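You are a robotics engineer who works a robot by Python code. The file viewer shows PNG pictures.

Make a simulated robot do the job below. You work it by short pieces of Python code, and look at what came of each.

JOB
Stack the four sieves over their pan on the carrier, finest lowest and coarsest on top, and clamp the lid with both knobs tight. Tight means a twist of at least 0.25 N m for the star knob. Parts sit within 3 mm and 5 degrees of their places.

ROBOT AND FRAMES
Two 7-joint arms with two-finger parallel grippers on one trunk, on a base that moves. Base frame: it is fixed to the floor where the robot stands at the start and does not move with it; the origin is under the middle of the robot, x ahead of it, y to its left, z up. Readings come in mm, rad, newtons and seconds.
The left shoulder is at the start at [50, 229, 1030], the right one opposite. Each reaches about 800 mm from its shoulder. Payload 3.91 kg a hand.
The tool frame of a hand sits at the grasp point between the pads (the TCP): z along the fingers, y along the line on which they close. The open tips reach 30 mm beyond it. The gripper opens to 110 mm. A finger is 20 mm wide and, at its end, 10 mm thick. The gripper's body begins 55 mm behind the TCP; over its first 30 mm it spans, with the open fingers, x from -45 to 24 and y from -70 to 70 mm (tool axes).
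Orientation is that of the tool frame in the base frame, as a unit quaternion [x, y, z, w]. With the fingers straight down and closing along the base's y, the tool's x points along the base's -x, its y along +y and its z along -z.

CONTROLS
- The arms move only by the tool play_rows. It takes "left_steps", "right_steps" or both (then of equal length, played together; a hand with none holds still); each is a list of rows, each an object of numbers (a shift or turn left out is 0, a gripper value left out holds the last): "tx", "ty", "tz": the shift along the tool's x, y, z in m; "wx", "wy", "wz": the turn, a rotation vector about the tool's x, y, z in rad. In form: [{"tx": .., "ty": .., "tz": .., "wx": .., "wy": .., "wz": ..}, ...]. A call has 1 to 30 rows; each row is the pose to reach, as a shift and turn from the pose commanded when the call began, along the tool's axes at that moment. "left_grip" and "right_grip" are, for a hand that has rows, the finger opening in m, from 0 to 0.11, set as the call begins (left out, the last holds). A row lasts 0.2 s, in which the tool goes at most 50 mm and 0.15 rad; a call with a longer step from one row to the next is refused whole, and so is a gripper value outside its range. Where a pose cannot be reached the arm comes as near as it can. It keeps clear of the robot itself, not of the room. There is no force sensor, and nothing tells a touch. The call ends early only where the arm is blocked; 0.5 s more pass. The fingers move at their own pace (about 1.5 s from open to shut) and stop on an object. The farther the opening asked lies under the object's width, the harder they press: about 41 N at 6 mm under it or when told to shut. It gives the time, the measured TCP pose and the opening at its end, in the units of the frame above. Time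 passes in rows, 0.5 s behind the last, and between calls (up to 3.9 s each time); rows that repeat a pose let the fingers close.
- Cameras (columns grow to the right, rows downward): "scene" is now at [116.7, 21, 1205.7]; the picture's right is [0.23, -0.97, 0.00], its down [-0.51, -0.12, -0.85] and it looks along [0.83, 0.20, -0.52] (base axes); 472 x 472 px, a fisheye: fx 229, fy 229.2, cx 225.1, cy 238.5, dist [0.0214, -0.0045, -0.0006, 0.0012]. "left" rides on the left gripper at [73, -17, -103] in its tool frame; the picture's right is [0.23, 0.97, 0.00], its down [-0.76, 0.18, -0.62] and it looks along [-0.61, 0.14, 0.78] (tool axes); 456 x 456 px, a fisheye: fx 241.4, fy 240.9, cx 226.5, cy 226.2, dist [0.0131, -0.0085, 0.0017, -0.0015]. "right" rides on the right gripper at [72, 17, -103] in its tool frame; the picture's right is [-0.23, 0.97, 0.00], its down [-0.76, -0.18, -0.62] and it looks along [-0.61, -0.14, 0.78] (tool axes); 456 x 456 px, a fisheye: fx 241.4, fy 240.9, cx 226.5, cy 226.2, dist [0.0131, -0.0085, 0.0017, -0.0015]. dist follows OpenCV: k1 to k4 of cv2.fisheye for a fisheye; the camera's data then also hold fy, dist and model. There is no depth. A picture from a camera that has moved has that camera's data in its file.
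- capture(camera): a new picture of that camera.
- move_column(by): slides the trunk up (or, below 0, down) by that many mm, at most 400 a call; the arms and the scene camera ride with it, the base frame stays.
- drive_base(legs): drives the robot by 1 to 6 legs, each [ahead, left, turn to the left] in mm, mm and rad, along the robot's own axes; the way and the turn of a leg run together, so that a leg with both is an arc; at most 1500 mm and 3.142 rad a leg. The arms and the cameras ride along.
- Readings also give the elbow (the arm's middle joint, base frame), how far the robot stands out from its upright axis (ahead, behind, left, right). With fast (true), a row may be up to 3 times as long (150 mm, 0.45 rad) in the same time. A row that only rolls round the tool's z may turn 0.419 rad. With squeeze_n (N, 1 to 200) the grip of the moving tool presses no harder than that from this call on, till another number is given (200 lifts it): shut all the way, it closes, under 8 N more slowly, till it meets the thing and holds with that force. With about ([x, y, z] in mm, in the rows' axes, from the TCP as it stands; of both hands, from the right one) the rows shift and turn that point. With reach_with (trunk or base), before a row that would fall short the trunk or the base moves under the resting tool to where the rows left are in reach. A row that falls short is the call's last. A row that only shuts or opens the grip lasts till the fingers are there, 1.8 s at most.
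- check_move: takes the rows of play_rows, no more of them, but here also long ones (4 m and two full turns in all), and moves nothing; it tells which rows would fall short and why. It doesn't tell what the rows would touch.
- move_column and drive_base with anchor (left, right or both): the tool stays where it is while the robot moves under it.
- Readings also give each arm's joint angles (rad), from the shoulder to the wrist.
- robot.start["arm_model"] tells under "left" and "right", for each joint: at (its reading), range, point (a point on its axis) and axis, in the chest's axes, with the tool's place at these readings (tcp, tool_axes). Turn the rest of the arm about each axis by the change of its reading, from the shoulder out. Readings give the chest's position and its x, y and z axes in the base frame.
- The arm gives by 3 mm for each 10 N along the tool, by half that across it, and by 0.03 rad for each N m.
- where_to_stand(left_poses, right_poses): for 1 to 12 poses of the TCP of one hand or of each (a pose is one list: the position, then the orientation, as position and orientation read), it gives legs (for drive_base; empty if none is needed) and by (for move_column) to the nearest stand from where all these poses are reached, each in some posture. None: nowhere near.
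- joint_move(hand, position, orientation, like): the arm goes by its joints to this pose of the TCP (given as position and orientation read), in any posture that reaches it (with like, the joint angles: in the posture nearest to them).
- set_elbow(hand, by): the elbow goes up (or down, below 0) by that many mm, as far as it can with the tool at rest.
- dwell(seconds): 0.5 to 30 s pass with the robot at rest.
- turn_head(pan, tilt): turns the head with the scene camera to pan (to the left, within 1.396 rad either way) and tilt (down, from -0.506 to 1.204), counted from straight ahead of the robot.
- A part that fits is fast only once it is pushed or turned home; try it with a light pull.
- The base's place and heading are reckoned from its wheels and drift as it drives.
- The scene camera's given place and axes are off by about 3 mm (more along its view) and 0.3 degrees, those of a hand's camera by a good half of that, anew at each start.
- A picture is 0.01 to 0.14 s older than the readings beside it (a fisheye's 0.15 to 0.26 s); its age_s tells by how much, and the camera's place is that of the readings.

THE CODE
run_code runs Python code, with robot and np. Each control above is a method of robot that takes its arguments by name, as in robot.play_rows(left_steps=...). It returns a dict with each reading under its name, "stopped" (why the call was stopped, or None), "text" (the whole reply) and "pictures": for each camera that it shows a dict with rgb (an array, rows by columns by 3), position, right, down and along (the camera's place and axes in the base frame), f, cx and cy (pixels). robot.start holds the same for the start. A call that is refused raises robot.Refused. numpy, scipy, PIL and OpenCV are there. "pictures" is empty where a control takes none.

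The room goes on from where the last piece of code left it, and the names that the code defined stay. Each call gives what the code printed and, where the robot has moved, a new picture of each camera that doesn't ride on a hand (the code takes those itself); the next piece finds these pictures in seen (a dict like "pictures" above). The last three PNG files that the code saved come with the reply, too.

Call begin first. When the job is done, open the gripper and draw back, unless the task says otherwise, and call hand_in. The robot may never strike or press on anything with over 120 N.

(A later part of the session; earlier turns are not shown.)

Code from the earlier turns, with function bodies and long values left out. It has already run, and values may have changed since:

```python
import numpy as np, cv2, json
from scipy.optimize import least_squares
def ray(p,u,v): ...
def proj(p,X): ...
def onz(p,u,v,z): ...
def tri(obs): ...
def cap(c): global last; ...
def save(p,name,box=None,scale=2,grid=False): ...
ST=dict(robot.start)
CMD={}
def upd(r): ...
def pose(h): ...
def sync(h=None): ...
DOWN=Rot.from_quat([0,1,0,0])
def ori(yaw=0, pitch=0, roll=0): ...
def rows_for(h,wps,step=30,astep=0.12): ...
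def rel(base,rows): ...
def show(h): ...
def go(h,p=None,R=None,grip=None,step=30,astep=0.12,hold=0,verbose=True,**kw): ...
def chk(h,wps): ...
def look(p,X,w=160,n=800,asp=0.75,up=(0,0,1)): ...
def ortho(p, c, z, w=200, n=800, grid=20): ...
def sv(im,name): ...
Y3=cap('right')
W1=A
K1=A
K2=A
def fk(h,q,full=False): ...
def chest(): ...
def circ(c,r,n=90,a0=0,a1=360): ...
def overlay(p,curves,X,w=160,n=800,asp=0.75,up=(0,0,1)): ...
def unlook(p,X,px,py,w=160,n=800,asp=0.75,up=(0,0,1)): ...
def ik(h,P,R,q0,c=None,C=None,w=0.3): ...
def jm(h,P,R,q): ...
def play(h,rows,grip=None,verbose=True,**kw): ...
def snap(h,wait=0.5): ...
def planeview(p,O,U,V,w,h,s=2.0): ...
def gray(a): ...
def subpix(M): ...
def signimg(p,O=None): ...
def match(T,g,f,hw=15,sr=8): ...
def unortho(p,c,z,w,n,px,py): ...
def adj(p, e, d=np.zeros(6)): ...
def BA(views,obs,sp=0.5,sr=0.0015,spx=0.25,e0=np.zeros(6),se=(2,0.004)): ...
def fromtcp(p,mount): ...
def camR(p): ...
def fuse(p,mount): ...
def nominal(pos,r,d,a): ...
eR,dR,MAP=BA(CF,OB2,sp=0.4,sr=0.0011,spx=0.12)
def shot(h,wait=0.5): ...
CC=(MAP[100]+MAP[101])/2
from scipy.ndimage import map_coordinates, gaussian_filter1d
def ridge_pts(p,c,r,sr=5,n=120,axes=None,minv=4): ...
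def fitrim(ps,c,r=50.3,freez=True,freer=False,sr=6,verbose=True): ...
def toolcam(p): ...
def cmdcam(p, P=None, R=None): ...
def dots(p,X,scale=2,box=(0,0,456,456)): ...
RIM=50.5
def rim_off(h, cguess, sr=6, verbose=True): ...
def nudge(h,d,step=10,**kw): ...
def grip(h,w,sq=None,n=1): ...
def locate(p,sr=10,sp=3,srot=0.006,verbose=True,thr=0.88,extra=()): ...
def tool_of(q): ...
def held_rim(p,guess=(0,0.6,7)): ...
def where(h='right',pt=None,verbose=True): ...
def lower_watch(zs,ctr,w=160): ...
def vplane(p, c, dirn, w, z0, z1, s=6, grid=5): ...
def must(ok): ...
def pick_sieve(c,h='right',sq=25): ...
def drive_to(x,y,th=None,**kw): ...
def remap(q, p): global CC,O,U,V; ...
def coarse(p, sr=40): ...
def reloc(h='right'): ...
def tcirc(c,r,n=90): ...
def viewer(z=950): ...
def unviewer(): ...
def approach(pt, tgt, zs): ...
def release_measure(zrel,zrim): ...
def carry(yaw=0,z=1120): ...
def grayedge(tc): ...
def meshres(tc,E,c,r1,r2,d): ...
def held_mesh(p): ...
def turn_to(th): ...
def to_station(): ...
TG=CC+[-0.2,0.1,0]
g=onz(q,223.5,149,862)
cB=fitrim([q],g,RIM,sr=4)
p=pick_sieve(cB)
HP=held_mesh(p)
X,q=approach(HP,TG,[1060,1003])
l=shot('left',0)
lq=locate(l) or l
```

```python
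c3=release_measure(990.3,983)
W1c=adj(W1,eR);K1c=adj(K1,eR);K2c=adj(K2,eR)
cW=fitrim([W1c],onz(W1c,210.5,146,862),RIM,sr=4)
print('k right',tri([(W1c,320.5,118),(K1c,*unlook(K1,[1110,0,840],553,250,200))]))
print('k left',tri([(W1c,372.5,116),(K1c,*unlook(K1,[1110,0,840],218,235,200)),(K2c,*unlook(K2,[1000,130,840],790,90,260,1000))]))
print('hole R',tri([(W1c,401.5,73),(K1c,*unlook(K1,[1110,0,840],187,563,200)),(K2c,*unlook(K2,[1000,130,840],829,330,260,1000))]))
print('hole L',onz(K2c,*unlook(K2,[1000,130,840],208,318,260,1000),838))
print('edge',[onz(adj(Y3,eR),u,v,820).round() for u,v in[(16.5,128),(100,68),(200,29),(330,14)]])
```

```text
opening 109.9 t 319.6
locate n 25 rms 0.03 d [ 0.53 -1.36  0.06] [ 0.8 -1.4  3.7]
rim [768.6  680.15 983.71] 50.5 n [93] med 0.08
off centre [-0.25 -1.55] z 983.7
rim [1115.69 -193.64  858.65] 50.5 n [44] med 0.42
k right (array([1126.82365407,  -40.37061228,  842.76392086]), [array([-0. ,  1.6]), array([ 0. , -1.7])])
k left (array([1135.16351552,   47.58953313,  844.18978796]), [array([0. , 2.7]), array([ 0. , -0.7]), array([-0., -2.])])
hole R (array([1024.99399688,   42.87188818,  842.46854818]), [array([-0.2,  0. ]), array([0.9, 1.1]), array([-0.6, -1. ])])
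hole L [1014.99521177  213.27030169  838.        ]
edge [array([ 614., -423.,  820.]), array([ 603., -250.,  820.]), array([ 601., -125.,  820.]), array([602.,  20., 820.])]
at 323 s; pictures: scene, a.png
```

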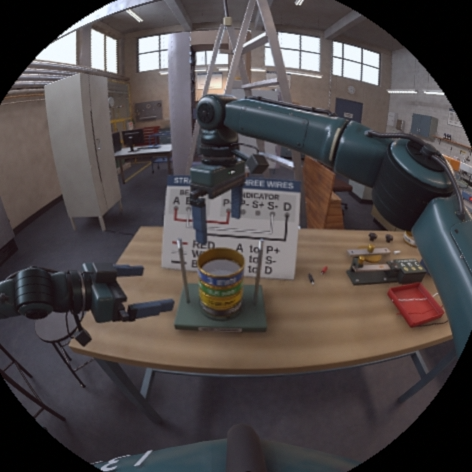

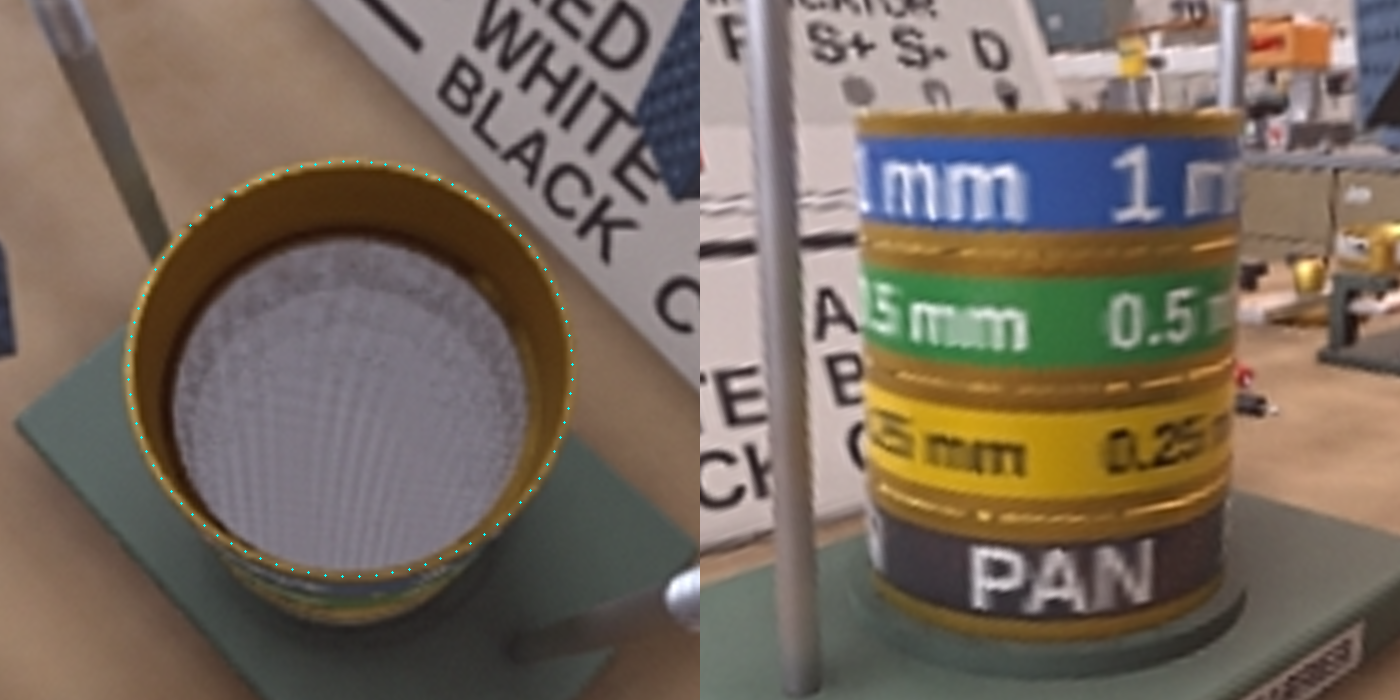

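```python
unviewer(); carry(20,1110)
drive_to(250,-130); turn_to(np.radians(65))
X,Y,T=ST['robot x, y, heading']; print(CMD['right'][0])
wps=[([800,0,1080],ori(60)),([930,-120,1020],ori(50)),([1030,-190,990],ori(45,10))]
r=robot.check_move(right_steps=rel(CMD['right'],rows_for('right',wps,30))); print(r['text'])
upd(robot.turn_head(pan=-0.9,tilt=0.6));
```

```text
left pos [ 623.2  922.5 1129.2] err [-0.6  0.8 -0.8] roterr [-0.002  0.004  0.002] open 110.1 q [2.274, 1.028, -1.731, 1.868, 2.058, -1.888, 0.885] elb [432.0, 1130.7, 1217.8] chest [246.2, 647.2, 1106.1] t 326.4
right pos [ 641.9  405.  1111.6] err [-2.5 -2.2  1.6] roterr [ 0.001 -0.008  0.001] open 109.9 q [2.265, 0.934, -1.799, 1.862, 2.054, -1.772, 0.581] elb [454.6, 180.6, 1231.0] chest [246.2, 647.1, 1105.7] t 329.6
base [248.2, -142.5, -0.001] took 7.3 []
base [249.9, -138.6, 1.128] 3.1
[ 637.8  115.9 1111.4]
every row is in reach
at 342 s; pictures: scene
```

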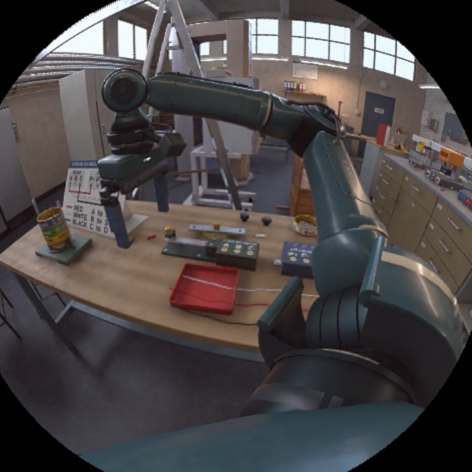

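```python
chk('right',[([640,116,1110],ori(170))])
must(go('right',[640,116,1110],ori(170)))
p=shot('right'); save(p,'a.png',grid=20); E1=p
must(go('right',[640,116,1110],ori(85),verbose=False))
```

```text
every row is in reach
right pos [ 639.2  115.4 1109.4] err [-0.8 -0.6 -0.6] roterr [ 0.002 -0.    -0.   ] open 109.9 q [2.112, 0.944, -1.611, 1.857, 1.997, -1.854, -0.871] elb [766.6, -141.1, 1204.0] chest [250.2, -140.4, 1105.5] t 345.2
at 349 s; pictures: scene, a.png
```

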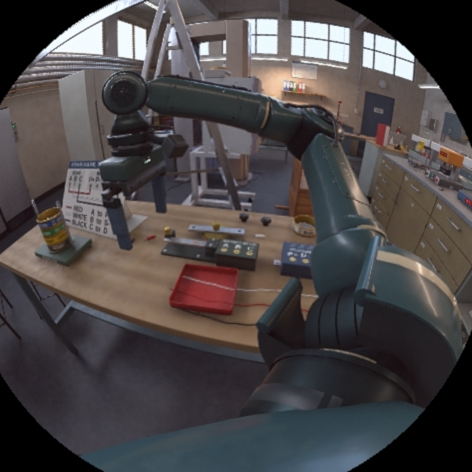

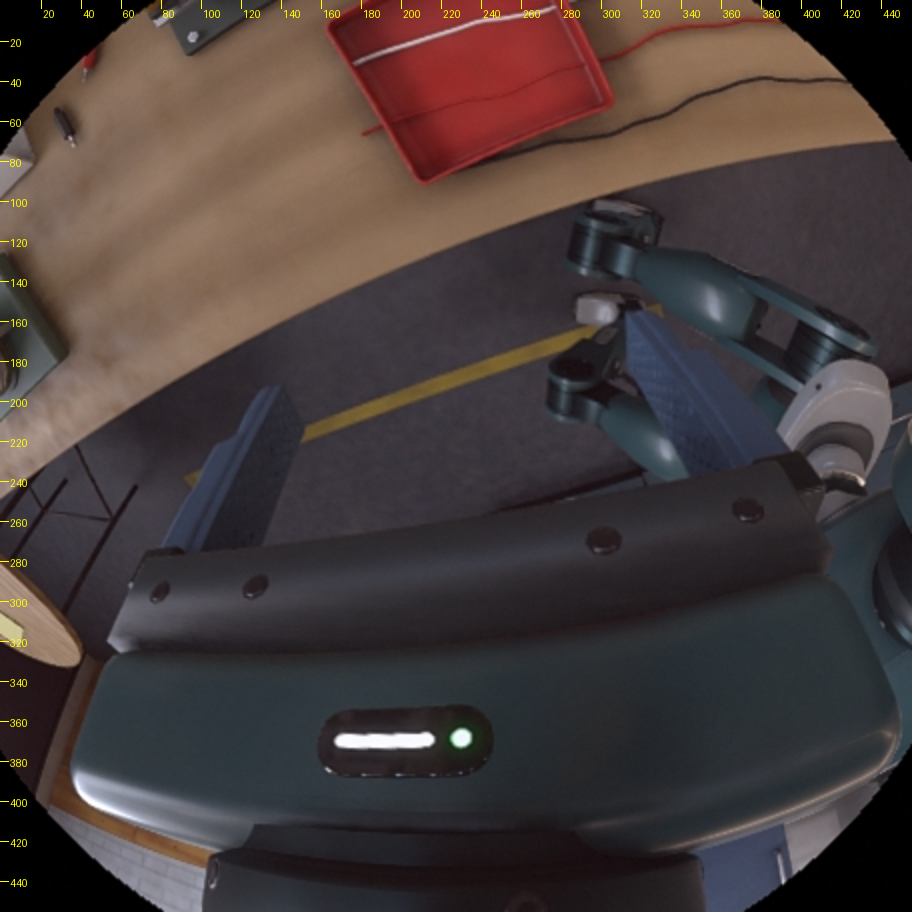

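```python
ed=np.array([onz(E1,u,v,820) for u,v in[(50,208),(150,154),(250,112.5),(350,83),(440,70)]]); print(ed.round())
k=np.polyfit(ed[:,1],ed[:,0],1); xe=np.polyval(k,-140); print(k,xe)
drive_to(xe-300,-140)
wps=[([850,0,1080],ori(60)),([980,-130,1020],ori(50)),([1070,-190,980],ori(45,0))]
r=robot.check_move(right_steps=rel(CMD['right'],rows_for('right',wps,30))); print(r['text']); assert 'every row' in r['text']
must(play('right',rows_for('right',wps,30)))
p=shot('right'); save(p,'a.png',grid=20)
```

```text
[[ 631.  577.  820.]
 [ 621.  271.  820.]
 [ 618.   84.  820.]
 [ 617.  -94.  820.]
 [ 613. -315.  820.]]
[1.88170612e-02 6.18070696e+02] 615.4363077312255
base [317.6, -138.5, 1.124] took 1.8 []
right hand would fall short: row 10, 11, 12, 13, 14, 15, 16 (row 10: joint 6 at its end (1 is at the shoulder); short by 16.0 mm and 0.017 rad; another posture of the arm reaches the last pose; with reach_with the robot looks for a place from which the rows are in reach)
Traceback (most recent call last):
  File "code57", line 6, in <module>
    r=robot.check_move(right_steps=rel(CMD['right'],rows_for('right',wps,30))); print(r['text']); assert 'every row' in r['text']
                                                                                                         ^^^^^^^^^^^^^^^^^^^^^^^^
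AssertionError
at 350 s; pictures: scene
```

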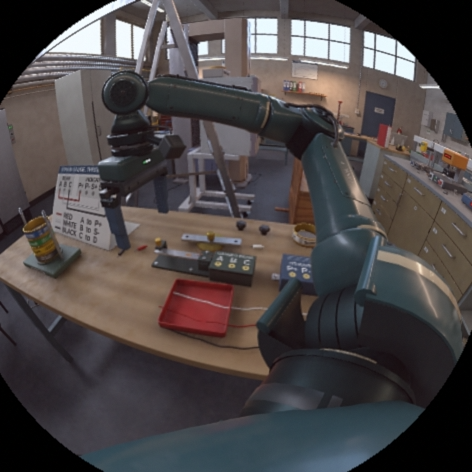

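```python
def tryplay(h,wps,step=30):
    rows=rows_for(h,wps,step); r=robot.check_move(**{h+'_steps':rel(CMD[h],rows[:30])})
    if 'every row' not in r['text']: raise RuntimeError(r['text'])
    must(play(h,rows))
tryplay('right',[([900,116,1030],ori(70)),([1030,0,990],ori(55)),([1095,-180,975],ori(45))])
p=shot('right'); save(p,'a.png',grid=20)
```

```text
right pos [1093.3 -182.   976.1] err [-1.7 -2.   1.1] roterr [-0.002  0.004 -0.   ] open 109.9 q [2.086, 1.59, -1.84, 1.011, 1.431, -1.778, -0.253] elb [829.6, -311.5, 1109.1] chest [316.5, -139.9, 1107.2] t 354.9
at 355 s; pictures: scene, a.png
```

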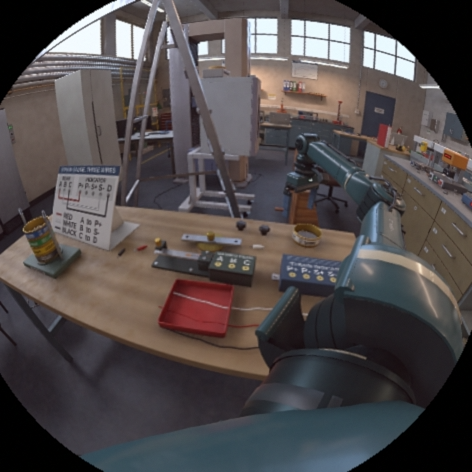

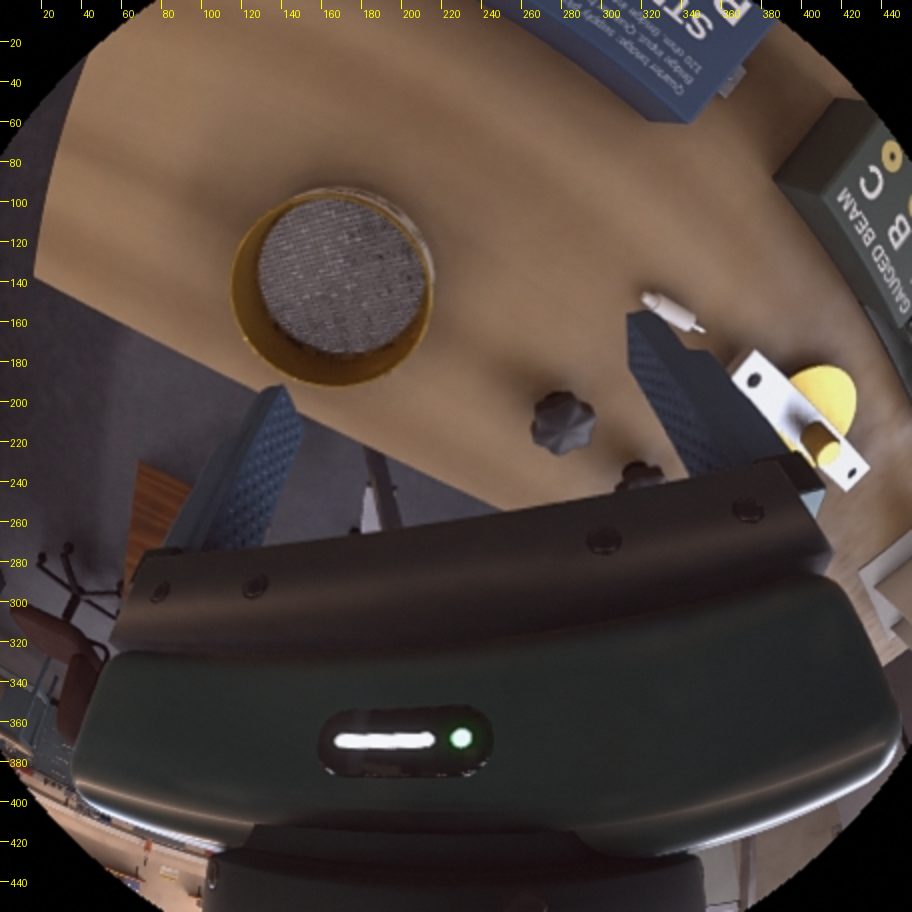

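```python
q=cmdcam(p); g=onz(q,165,143.5,862); cW=fitrim([q],g,RIM,sr=4); print(g,'knob',onz(q,280.5,211,846))
r=robot.check_move(right_steps=rel(CMD['right'],rows_for('right',[([cW[0],cW[1],950],ori(45)),([cW[0],cW[1],866],ori(45))],20))); print(r['text'])
assert 'every row' in r['text'] and abs(cW[2]-862)<5
must(go('right',[cW[0],cW[1],950]))
p=pick_sieve(cW); save(p,'a.png'); HP=held_mesh(p); show('right')
```

```text
rim [1128.74 -229.64  860.41] 50.5 n [71] med 0.52
[1124.63016017 -230.0173683   862.        ] knob [1135.55605328  -77.78326085  846.        ]
every row is in reach
right pos [1126.8 -231.2  951.9] err [-1.9 -1.6  1.9] roterr [-0.002 -0.001 -0.003] open 109.9 q [2.005, 1.539, -1.869, 0.721, 1.477, -1.67, -0.487] elb [834.7, -301.0, 1112.6] chest [316.5, -139.9, 1107.2] t 356.4
rim - tcp [  2.14  -1.2  -37.92] tool axes [-0.66 -2.36 37.92] tcp err [-0.9 -1.4  0.7]
rim - tcp [ -1.4    0.06 -37.75] tool axes [ 0.95  1.04 37.75] tcp err [-0.2 -0.1  0. ]
rim - tcp [ -0.24   0.25 -37.92] tool axes [-1.000e-02  3.500e-01  3.792e+01] tcp err [-1.5 -1.5  0.9]
rim - tcp [ 0.09  0.85 -7.49] tool axes [-0.66  0.54  7.49] tcp err [-1.3 -2.  -0.2]
opening 103.8 t 364.6
rim - tcp [ 0.25  1.29 -8.54] tool axes [-1.09  0.73  8.54] tcp err [ 0.5 -1.1 -2.2]
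mesh fit [0.4  0.86 6.88] 0.61
right pos [1131.4 -232.4  907.1] err [ 0.5 -1.1 -2.2] roterr [-0.001 -0.003 -0.003] open 103.8 q [1.836, 1.534, -1.906, 0.698, 1.63, -1.532, -0.499] elb [839.4, -299.4, 1108.2] chest [316.7, -140.0, 1107.2] t 366.4
at 366 s; pictures: scene, a.png
```

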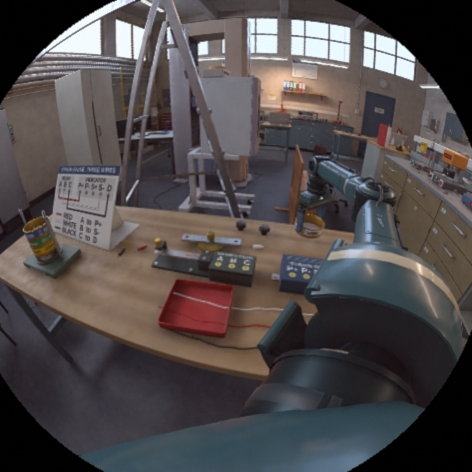

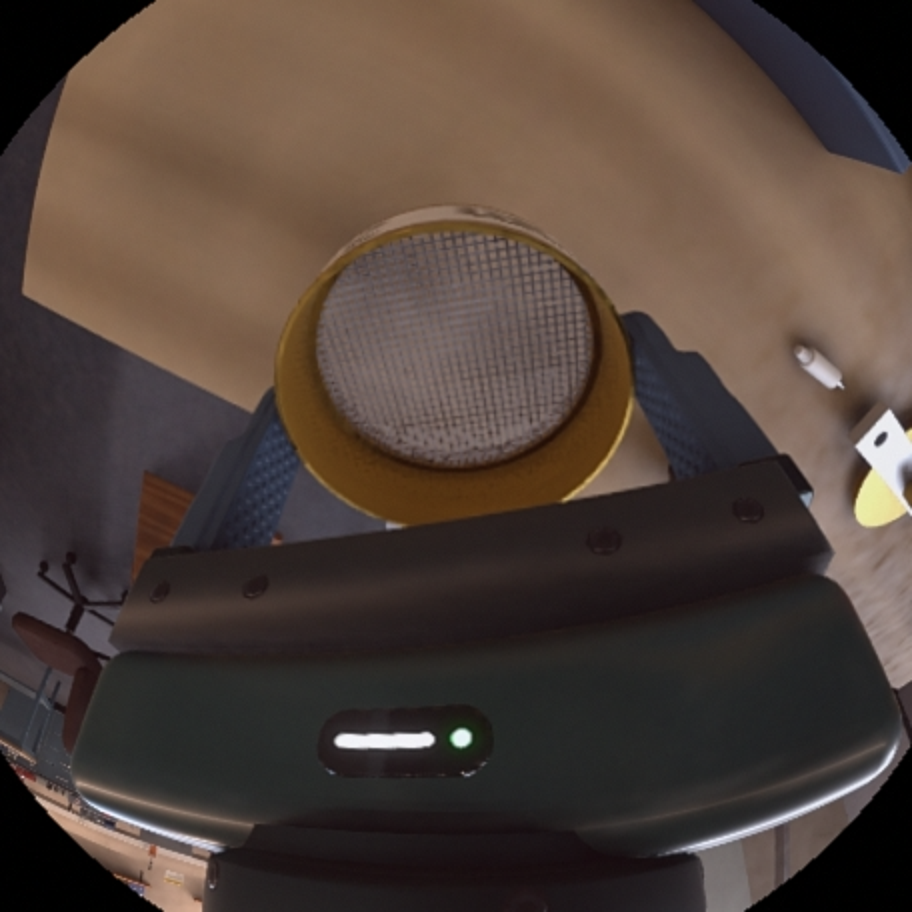

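```python
HP=np.array([0.1,0.72,7.4])
tryplay('right',[([*CMD['right'][0][:2],975],ori(45)),([1095,-180,990],ori(45)),([1030,0,1000],ori(55)),([900,116,1040],ori(70)),([710,116,1120],ori(85))])
drive_to(250,-140)
p=to_station(); X,q=where(pt=HP); save(q,'a.png')
```

```text
right pos [ 709.8  117.8 1120.2] err [-0.2  1.8  0.2] roterr [-0.003  0.003  0.003] open 103.8 q [2.171, 0.925, -1.672, 1.82, 2.023, -1.847, 0.586] elb [828.6, -144.0, 1222.4] chest [317.7, -141.5, 1107.9] t 372.2
base [246.8, -143.7, 1.13] took 1.5 []
base [249.5, -143.6, 0.044] 3.0
base [250.9, 653.2, -0.014] took 7.8 []
right pos [ 752.8  662.  1120.4] err [-1.   0.3  0.4] roterr [ 0.004 -0.002  0.004] open 103.8 q [2.011, 0.04, -1.602, 1.021, 1.955, -1.782, -0.038] elb [580.5, 428.3, 1240.4] chest [251.4, 651.7, 1108.1] t 389.0
coarse (np.float32(0.71211654), np.int64(-4), np.int64(2))
locate n 11 rms 0.04 d [-0.01  1.7  -0.  ] [-0.9 -4.6  2.7]
remap shift [ 3.3 -3.7 -0. ] yaw -0.0027 CC [ 772.2  678.  1035.1]
locate n 11 rms 0.05 d [-0.17  0.1   0.38] [-0.8 -2.8  0. ]
held [0.1  0.72 7.4 ] in map [ 752.34  662.15 1113.7 ] minus centre [-19.83 -15.83] tilt [-0.0008 -0.0071 -0.0038]
at 390 s; pictures: scene, a.png
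```

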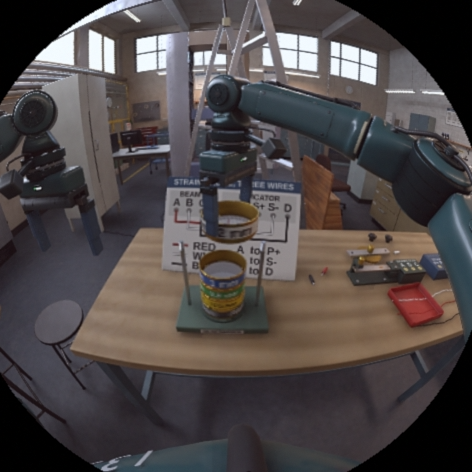

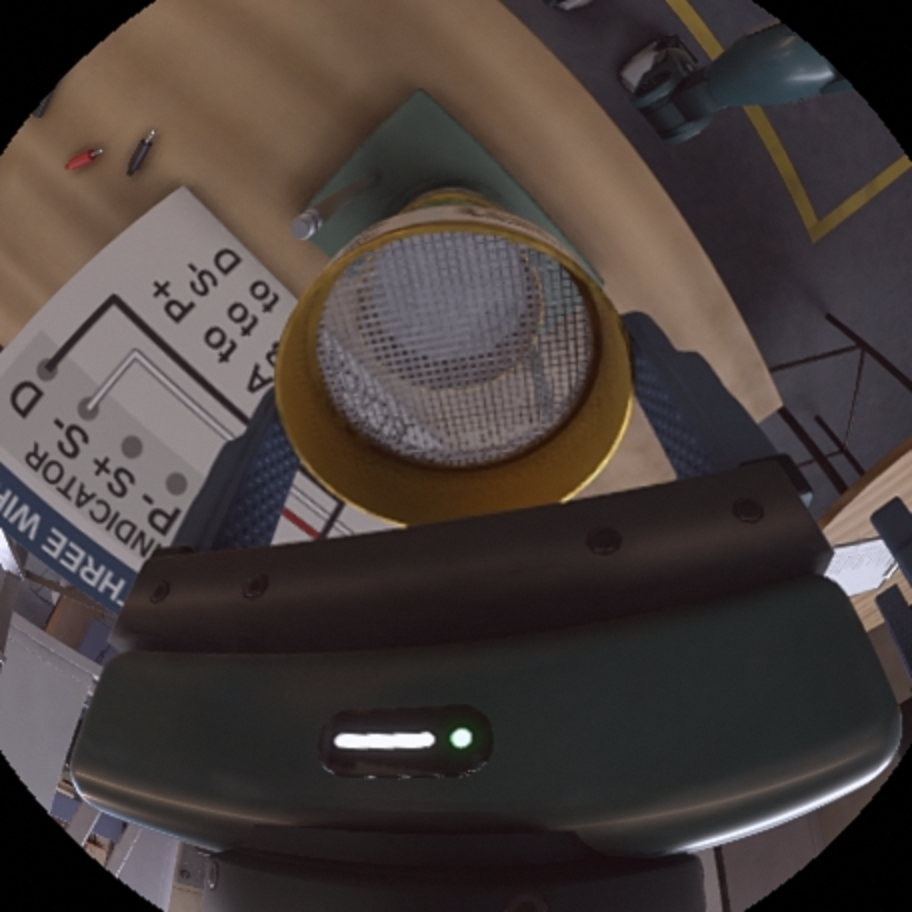

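```python
def viewer(z=950):
    wps=[([CC[0]-105,CC[1]+175,max(1020,z+30)],ori(-40,25)),([CC[0]-105,CC[1]+135,z],ori(-45,60))]
    tryplay('left',wps)
viewer(1030)
TG=CC+[0.1,-0.2,0]
X,q=approach(HP,TG,[1080,1035])
l=shot('left',0); lq=locate(l) or l
sv(look(lq,[CC[0],CC[1],985],170,1000,0.6),'b.png')
assert np.hypot(*(X-TG)[:2])<1.2
lower_watch([1027,1023.5,1022,1020.8],[CC[0],CC[1],989],150)
```

```text
left pos [ 665.2  811.5 1031.4] err [-2.  -1.5  1.4] roterr [ 0.001 -0.004 -0.006] open 110.1 q [1.758, 1.386, -1.695, 2.433, 1.211, -0.592, 0.503] elb [383.5, 1180.0, 1120.4] chest [251.4, 651.7, 1108.1] t 393.2
locate n 14 rms 0.04 d [-0.09 -0.38 -0.27] [-0.5 -0.7  1.5]
held [0.1  0.72 7.4 ] in map [ 774.14  677.85 1027.95] minus centre [ 1.96 -0.14] tilt [-0.0005 -0.0049 -0.0037]
locate n 15 rms 0.05 d [ 0.22 -0.15  0.13] [-0.5 -0.1  0.7]
held [0.1  0.72 7.4 ] in map [ 772.39  677.77 1028.7 ] minus centre [ 0.22 -0.22] tilt [-0.0004 -0.0047 -0.0042]
locate n 14 rms 0.16 d [ 0.86 -0.46  0.1 ] [-3.1 -0.7  5.1]
1027 tcp [ 773.1  678.4 1027.4] held [0.26 0.83 7.61]
1023.5 tcp [ 772.6  678.  1025.7] held [0.16 0.82 7.65]
1022 tcp [ 772.9  676.3 1024.1] held [0.42 0.79 7.5 ]
1020.8 tcp [ 773.   677.9 1022.1] held [2.12 1.   6.3 ]
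at 403 s; pictures: scene, b.png, a.png
```

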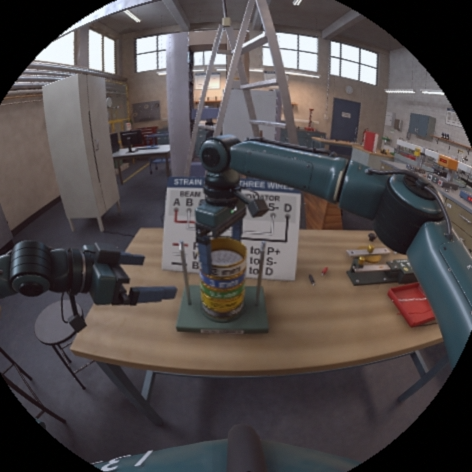

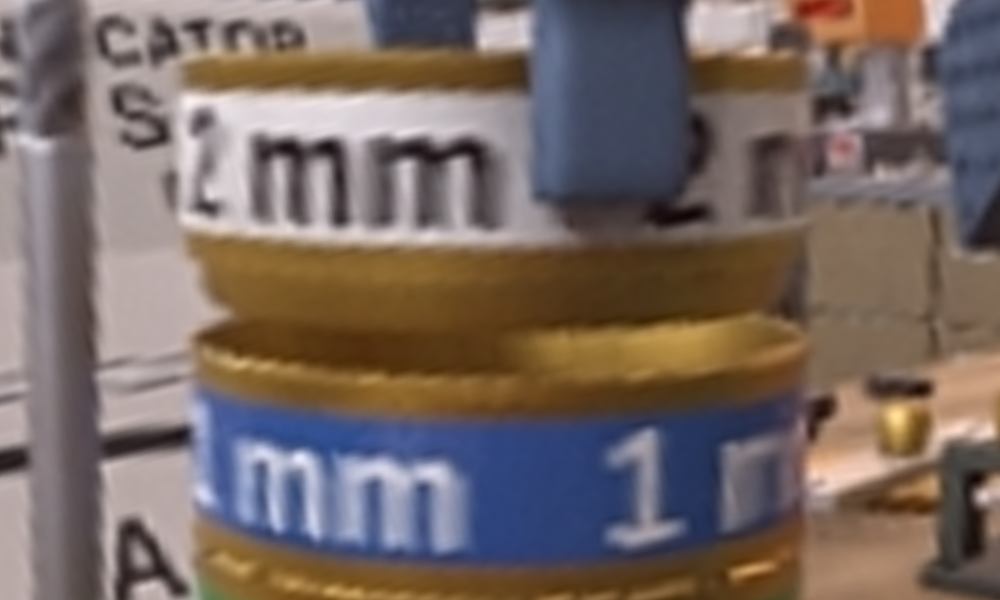

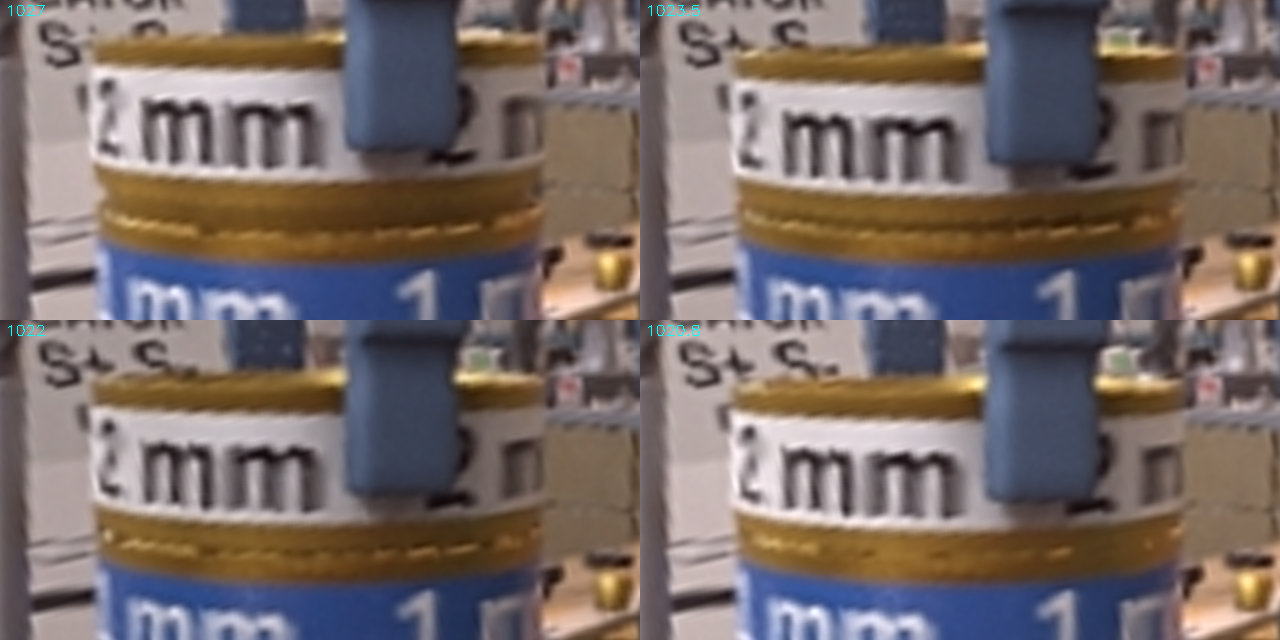

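```python
c4=release_measure(1020.6,1015)
TV=[]
for P,R in [([CC[0],CC[1],1110],ori(0,0)),([CC[0]+10,CC[1]-40,1110],ori(25,0)),([CC[0]-30,CC[1],1095],ori(0,15))]:
    must(go('right',P,R,verbose=False)); p=shot('right'); q=locate(p); TV.append(q); c=fitrim([q],[CC[0],CC[1],1015],RIM,sr=3); print((c-CC).round(2))
sv(np.vstack([np.hstack([ortho(q,MAP[j],1035.1,30,300,5) for q in TV]) for j in(100,101)]),'b.png'); save(TV[0],'c.png')
print(MAP[100],MAP[101])
```

```text
opening 109.9 t 404.8
locate n 27 rms 0.07 d [-0.18 -1.26  0.37] [0.3 0.7 0.8]
rim [ 771.93  676.97 1016.2 ] 50.5 n [92] med 0.11
off centre [-0.24 -1.02] z 1016.2
locate n 18 rms 0.13 d [ 0.15  0.68 -0.8 ] [-2.6 -0.3 -1.1]
rim [ 772.19  678.93 1016.68] 50.5 n [59] med 0.16
[ 1.000e-02  9.500e-01 -1.846e+01]
locate n 17 rms 0.04 d [ 0.37 -0.92 -0.11] [-1.3 -0.2  0.8]
rim [ 772.11  677.53 1015.64] 50.5 n [87] med 0.11
[ -0.07  -0.45 -19.5 ]
locate n 9 rms 0.05 d [-0.02 -0.08  0.1 ] [ 0.9 -0.5 -0.1]
rim [ 771.46  678.75 1016.67] 50.5 n [73] med 0.64
[ -0.71   0.77 -18.47]
[ 773.64452117  592.73991562 1035.19066019] [ 770.70391993  763.22970841 1035.08856719]
at 415 s; pictures: scene, a.png, b.png, c.png
```

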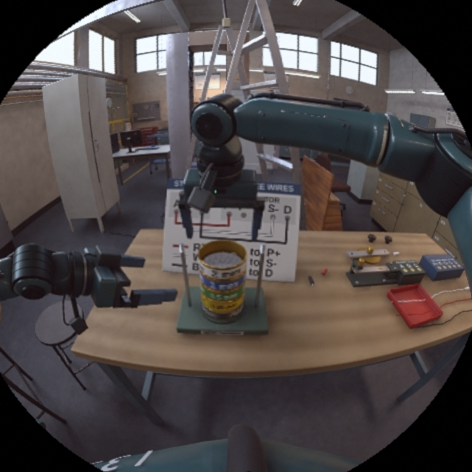

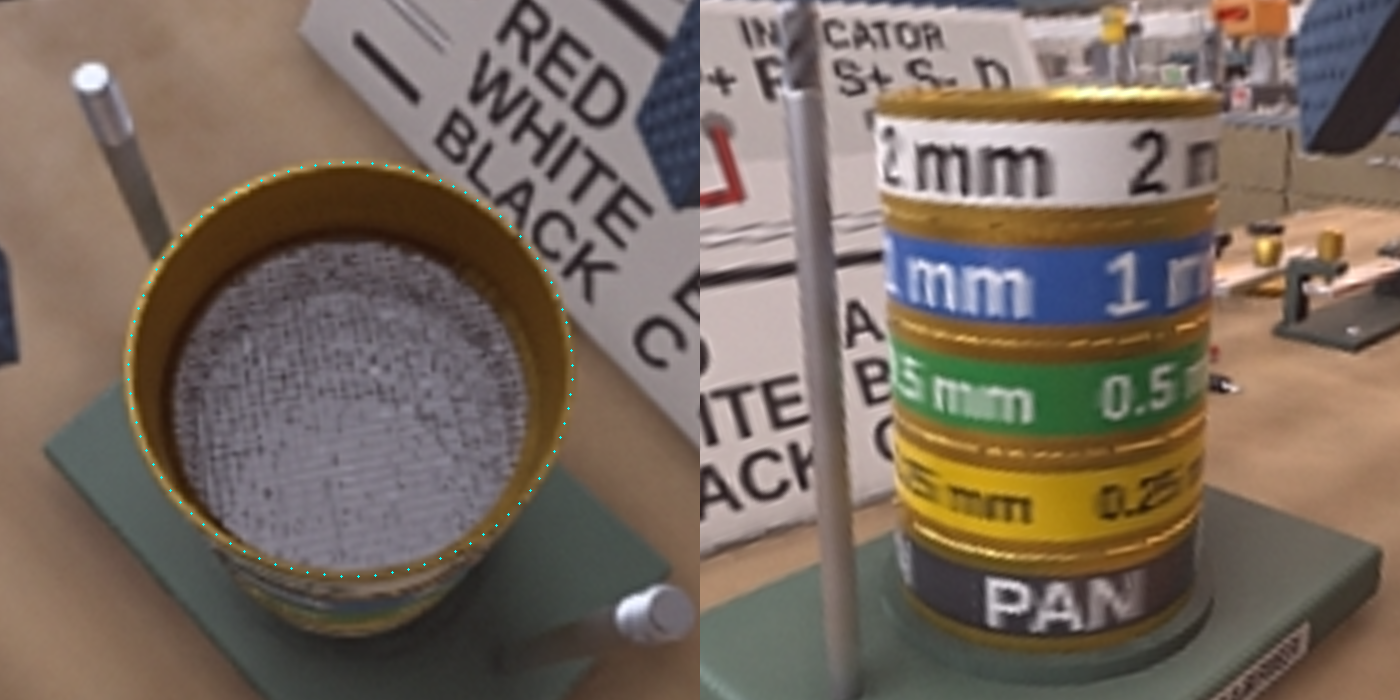

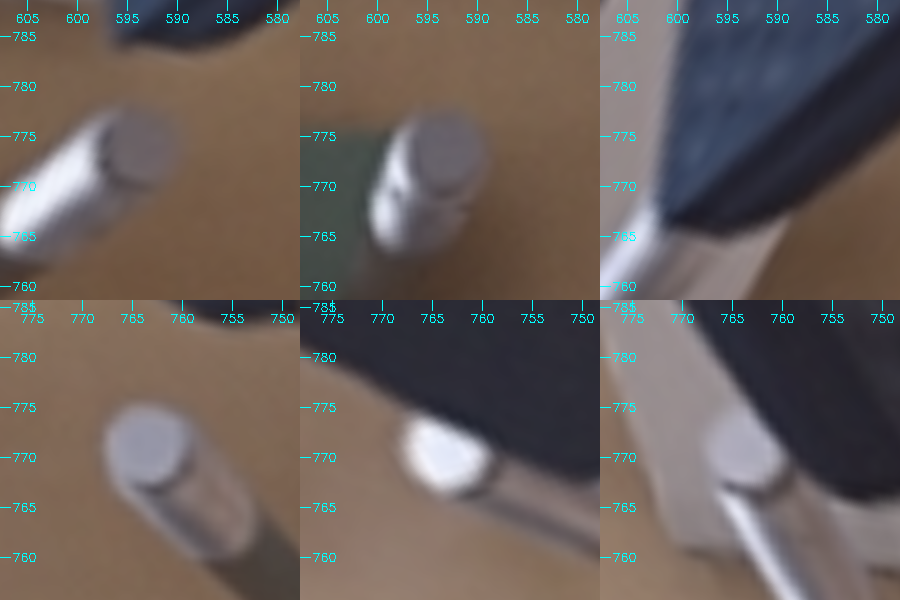

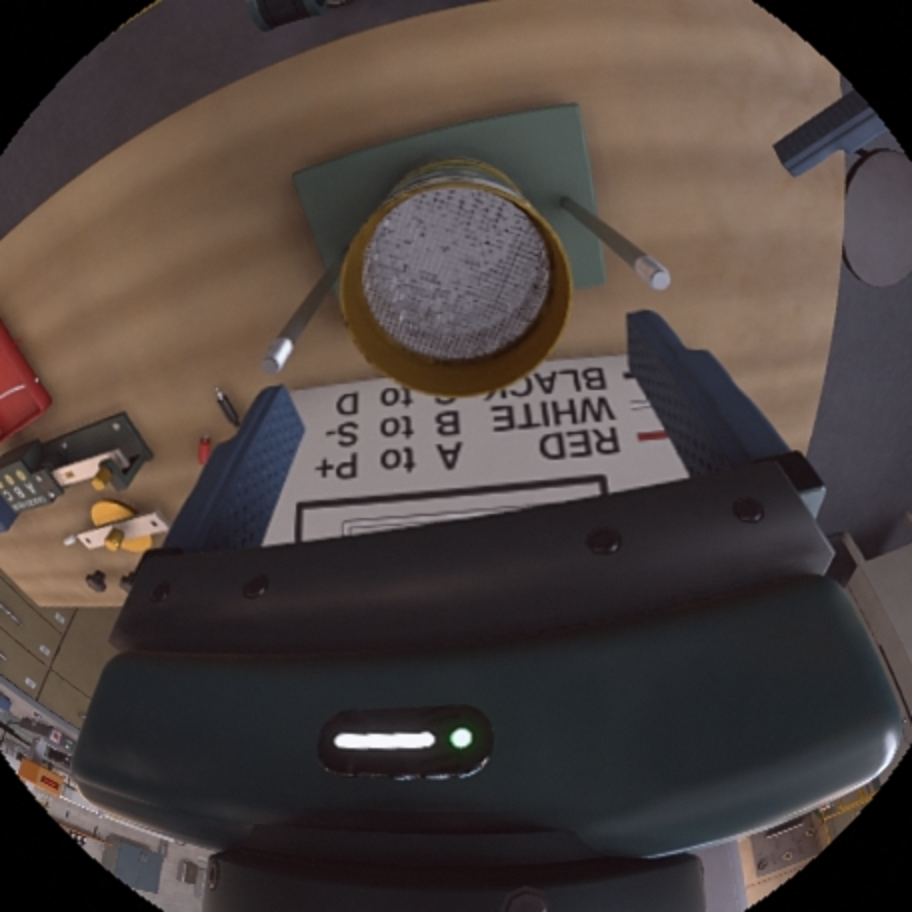

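```python
unviewer(); carry(20,1110)
drive_to(270,110); turn_to(np.radians(58))
upd(robot.turn_head(pan=-0.9,tilt=0.6)); print(CMD['right'][0])
tryplay('right',[([860,290,1040],ori(50)),([980,170,990],ori(15)),([1020,110,975],ori(2))])
p=shot('right'); save(p,'a.png',grid=20); D1=p
```

```text
left pos [ 626.1  917.2 1130.6] err [-1.1 -0.8  0.6] roterr [ 0.006  0.    -0.   ] open 110.1 q [2.201, 1.044, -1.641, 1.911, 2.047, -1.899, 0.951] elb [447.9, 1134.3, 1215.2] chest [251.3, 650.9, 1112.5] t 417.6
right pos [ 647.4  406.6 1110.7] err [-0.1 -0.9  0.7] roterr [-0.004 -0.003 -0.   ] open 109.9 q [2.162, 0.934, -1.689, 1.861, 2.014, -1.806, 0.611] elb [464.8, 182.4, 1223.0] chest [251.4, 651.1, 1112.1] t 420.7
base [273.3, 93.2, -0.014] took 5.4 []
base [269.0, 94.2, 0.985] 3.0
[ 689.7  293.9 1110.3]
right pos [1018.5  111.7  975.4] err [-1.5  1.7  0.4] roterr [-0.002  0.002  0.003] open 109.9 q [1.906, 1.321, -1.843, 1.086, 1.623, -1.658, 0.712] elb [786.5, -77.6, 1140.2] chest [270.1, 92.8, 1113.1] t 434.4
at 435 s; pictures: scene, a.png
```

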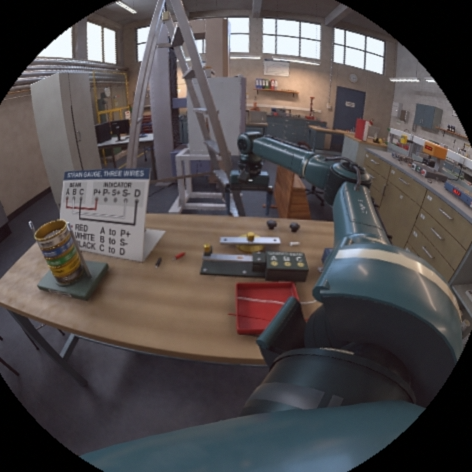

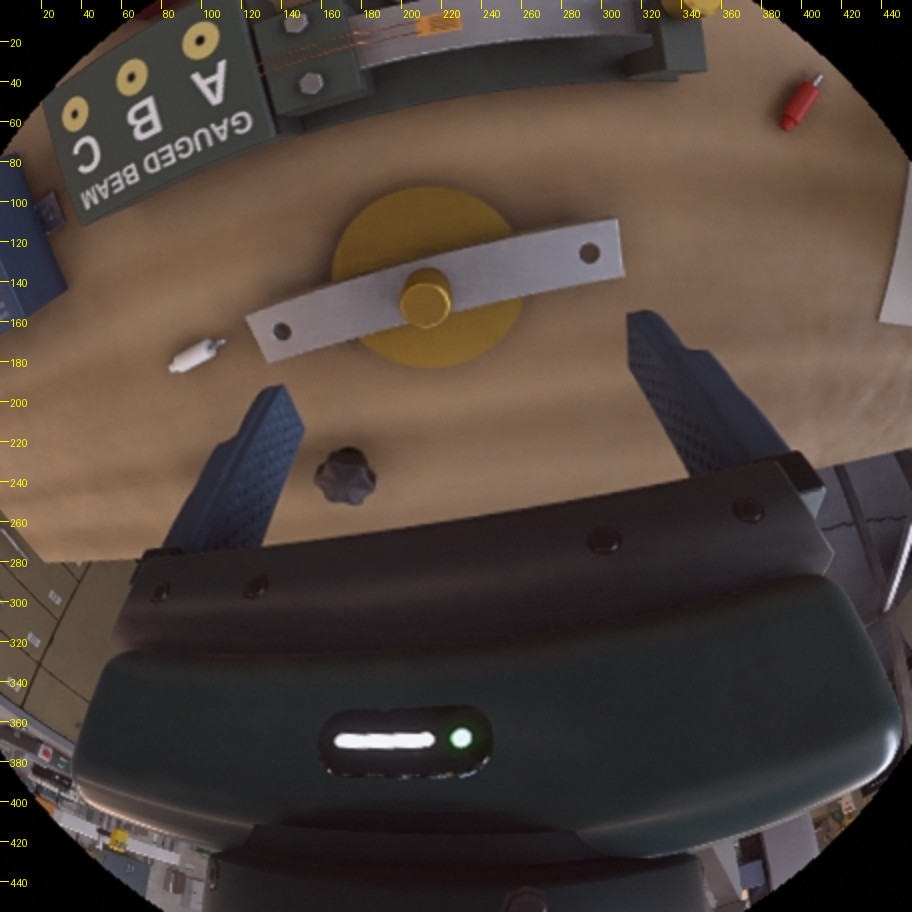

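```python
def edge_circle(p,c,r,sr=2.0,sign=1,n=48,ch=2,freer=True):
    # circle on the plane z=c[2]; sign>0: brighter outside
    g=p['rgb'][...,ch].astype(np.float32); c=np.array(c,float)
    for s_ in (sr,1.0):
        a=np.radians(np.arange(n)*360/n); rr=r+np.arange(-s_,s_+.01,0.1)
        Q=c+rr[None,:,None]*np.stack([np.cos(a),np.sin(a),0*a],1)[:,None,:]
        uv=proj(p,Q.reshape(-1,3)); I=map_coordinates(g,[uv[:,1],uv[:,0]],order=3).reshape(n,-1)
        gI=sign*np.gradient(gaussian_filter1d(I,2,axis=1,mode='nearest'),axis=1); j=gI.argmax(1); w=gI.max(1); ok=(j>0)&(j<len(rr)-1)&(w>0.25*np.median(w))
        X=Q[np.arange(n),j][ok]
        s=least_squares(lambda x: np.r_[np.hypot(X[:,0]-x[0],X[:,1]-x[1])-(x[2] if freer else r),1e-3*(x[2]-r)],[c[0],c[1],r],loss='cauchy',f_scale=0.2)
        c=np.array([s.x[0],s.x[1],c[2]]); r=s.x[2] if freer else r
    return c,r,np.median(np.abs(s.fun))
def holes(p,uvA,uvB,z):
    for i in range(3):
        A_,ra,ea=edge_circle(p,onz(p,*uvA,z),5); B_,rb,eb=edge_circle(p,onz(p,*uvB,z),5)
        uvA=proj(p,A_)[0];uvB=proj(p,B_)[0]; d=np.linalg.norm(A_-B_); z=p['position'][2]+(z-p['position'][2])*170/d
    A_=onz(p,*uvA,z);B_=onz(p,*uvB,z); v=B_-A_
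    print('holes',A_.round(2),B_.round(2),'r',round(ra,2),round(rb,2),'res',round(ea,2),round(eb,2),'mid',((A_+B_)/2).round(2),'yaw',np.degrees(np.arctan2(-v[0],v[1])).round(2))
    return A_,B_
q=cmdcam(p); hA,hB=holes(q,(140.5,165),(294.5,126),840); cL=(hA+hB)/2
ims=[ortho(q,cL,cL[2]+dz,60,400,10) for dz in(0,20,25)]
sv(np.vstack([np.hstack(ims),ortho(q,cL,cL[2],220,1200,10)[400:800]]),'a.png')
```

```text
holes [1031.22   10.89  840.52] [1019.63  180.5   840.52] r 5.33 5.48 res 0.09 0.1 mid [1025.42   95.69  840.52] yaw 3.91
at 435 s; pictures: a.png
```

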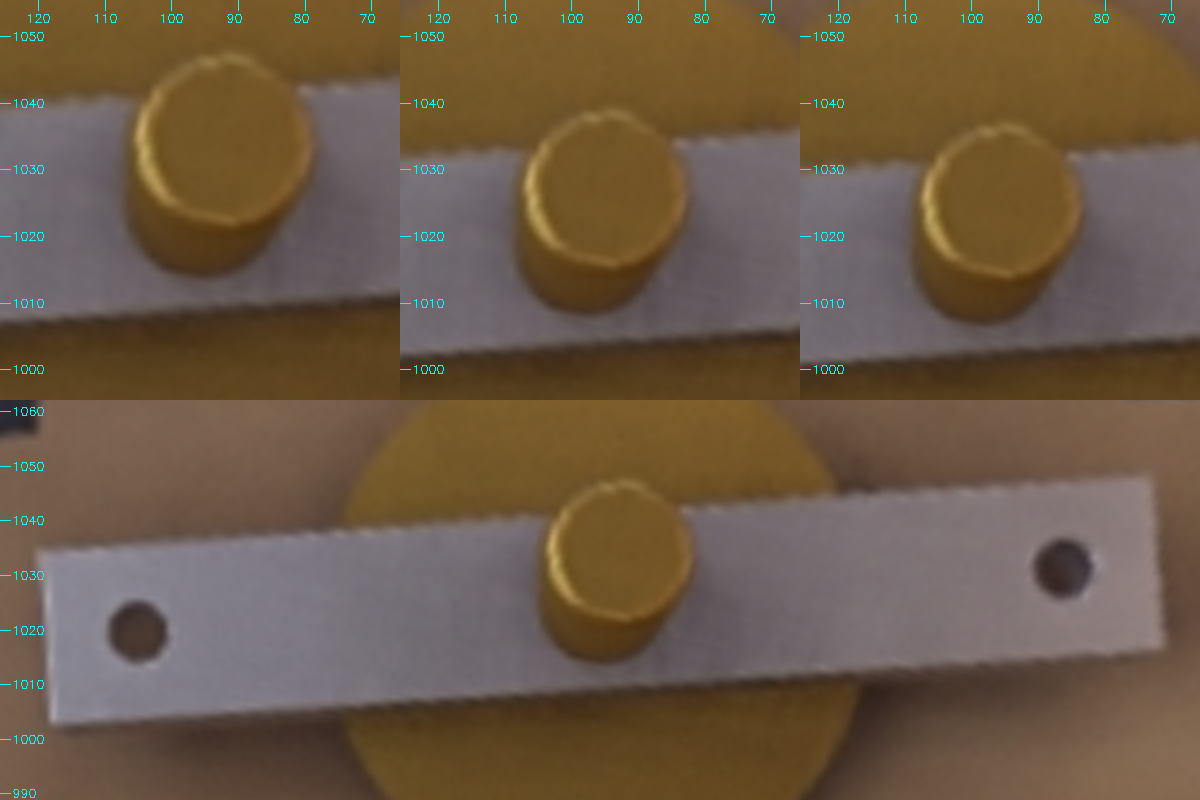

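```python
def holes_at(p,c,yaw):
    q=cmdcam(p); v=np.array([-np.sin(np.radians(yaw)),np.cos(np.radians(yaw)),0])*85
    return holes(q,proj(q,c-v)[0],proj(q,c+v)[0],c[2])
must(go('right',[cL[0],cL[1],915],ori(3.9),grip=46,step=10,hold=3))
for i in range(2):
    p=shot('right'); hA,hB=holes_at(p,cL,3.9); cL=(hA+hB)/2
    e=cL-CMD['right'][0]-CMD['right'][1].apply([0,0.7,0]); print('err',e.round(2))
    if np.hypot(*e[:2])<0.7: break
    must(nudge('right',[e[0],e[1],0]))
assert np.hypot(*e[:2])<2.5
must(go('right',[*CMD['right'][0][:2],cL[2]+33.5],step=6))
p=shot('right'); hA,hB=holes_at(p,cL,3.9); cL=(hA+hB)/2; e=cL-CMD['right'][0]-CMD['right'][1].apply([0,0.7,0]); print('err',e.round(2)); save(p,'a.png')
```

```text
right pos [1023.8   96.2  915.1] err [-1.6  0.5  0.1] roterr [-0.     0.002  0.004] open 46.2 q [1.789, 1.349, -1.899, 1.082, 1.669, -1.496, 0.646] elb [783.5, -83.6, 1127.9] chest [270.0, 92.8, 1115.4] t 437.2
holes [1030.8    10.91  840.58] [1019.28  180.52  840.58] r 5.34 5.56 res 0.09 0.09 mid [1025.04   95.72  840.58] yaw 3.89
err [ -0.34  -0.68 -74.42]
holes [1030.52   10.83  840.01] [1018.94  180.43  840.01] r 5.36 5.52 res 0.1 0.09 mid [1024.73   95.63  840.01] yaw 3.91
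err [ -0.31  -0.08 -74.99]
right pos [1023.5   95.9  874.8] err [-1.6  0.9  1.3] roterr [-0.     0.004  0.004] open 46.2 q [1.682, 1.337, -1.909, 1.07, 1.709, -1.386, 0.639] elb [782.8, -79.0, 1117.9] chest [270.0, 92.8, 1115.4] t 440.8
holes [1031.01   10.71  840.07] [1019.55  180.33  840.07] r 5.44 5.69 res 0.1 0.1 mid [1025.28   95.52  840.07] yaw 3.87
err [  0.24  -0.2  -33.44]
at 441 s; pictures: scene, a.png
```

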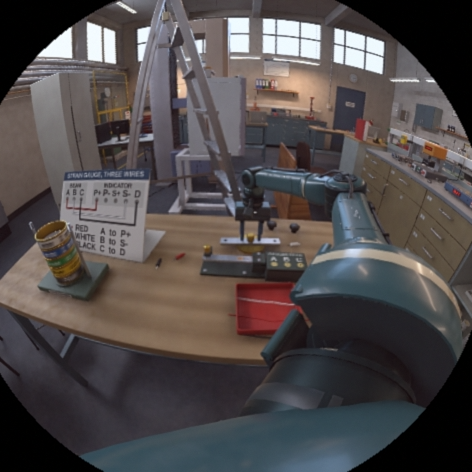

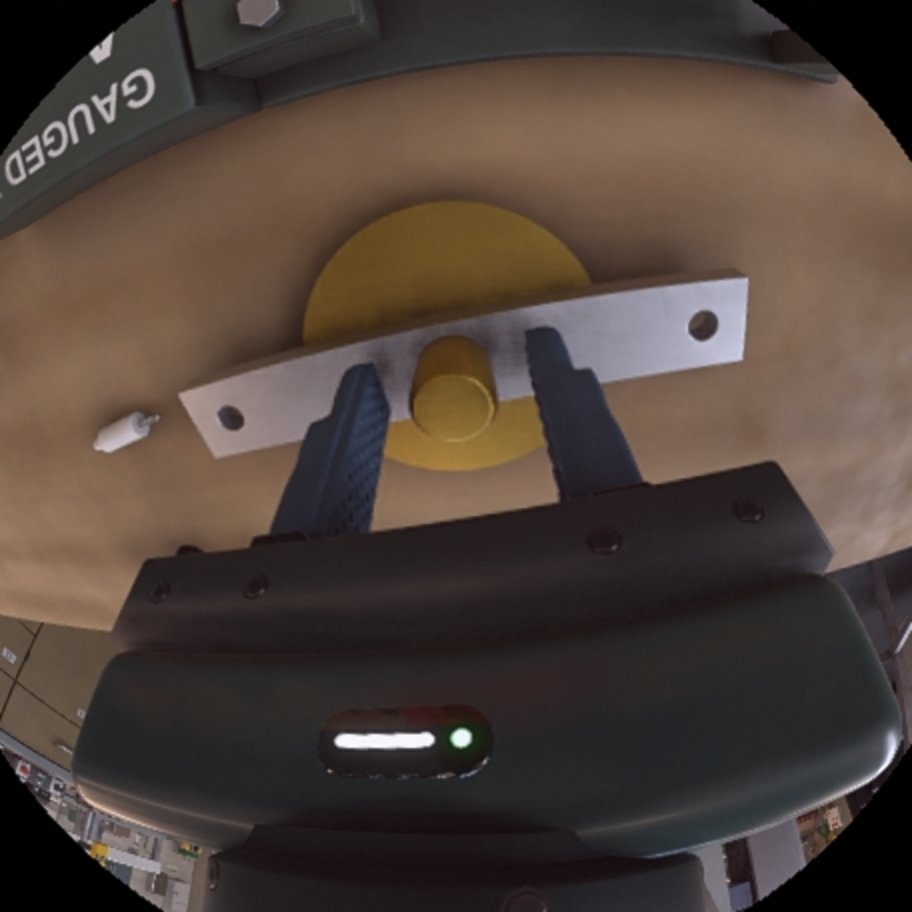

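```python
grip('right',0,35,6); assert 20<ST['right_opening']<26
must(nudge('right',[0,0,40],step=8)); must(go('right',[*CMD['right'][0][:2],985],verbose=False))
def held_holes(p):
    q=cmdcam(p,np.zeros(3),DOWN); A_,B_=holes(q,proj(q,[0,-84.3,-33.4])[0],proj(q,[0,85.7,-33.4])[0],-33.4)
    return DOWN.inv().apply(A_),DOWN.inv().apply(B_)
p=shot('right'); HA,HB=held_holes(p); print(HA,HB); save(p,'a.png')
```

```text
opening 25.0 t 443.5
holes [  0.1  -84.07 -33.71] [  0.24  85.93 -33.71] r 5.47 5.63 res 0.19 0.1 mid [  0.17   0.93 -33.71] yaw -0.04
[ -0.10488491 -84.06721615  33.71469924] [-0.2352339  85.93273387 33.71469924]
at 446 s; pictures: scene, a.png
```

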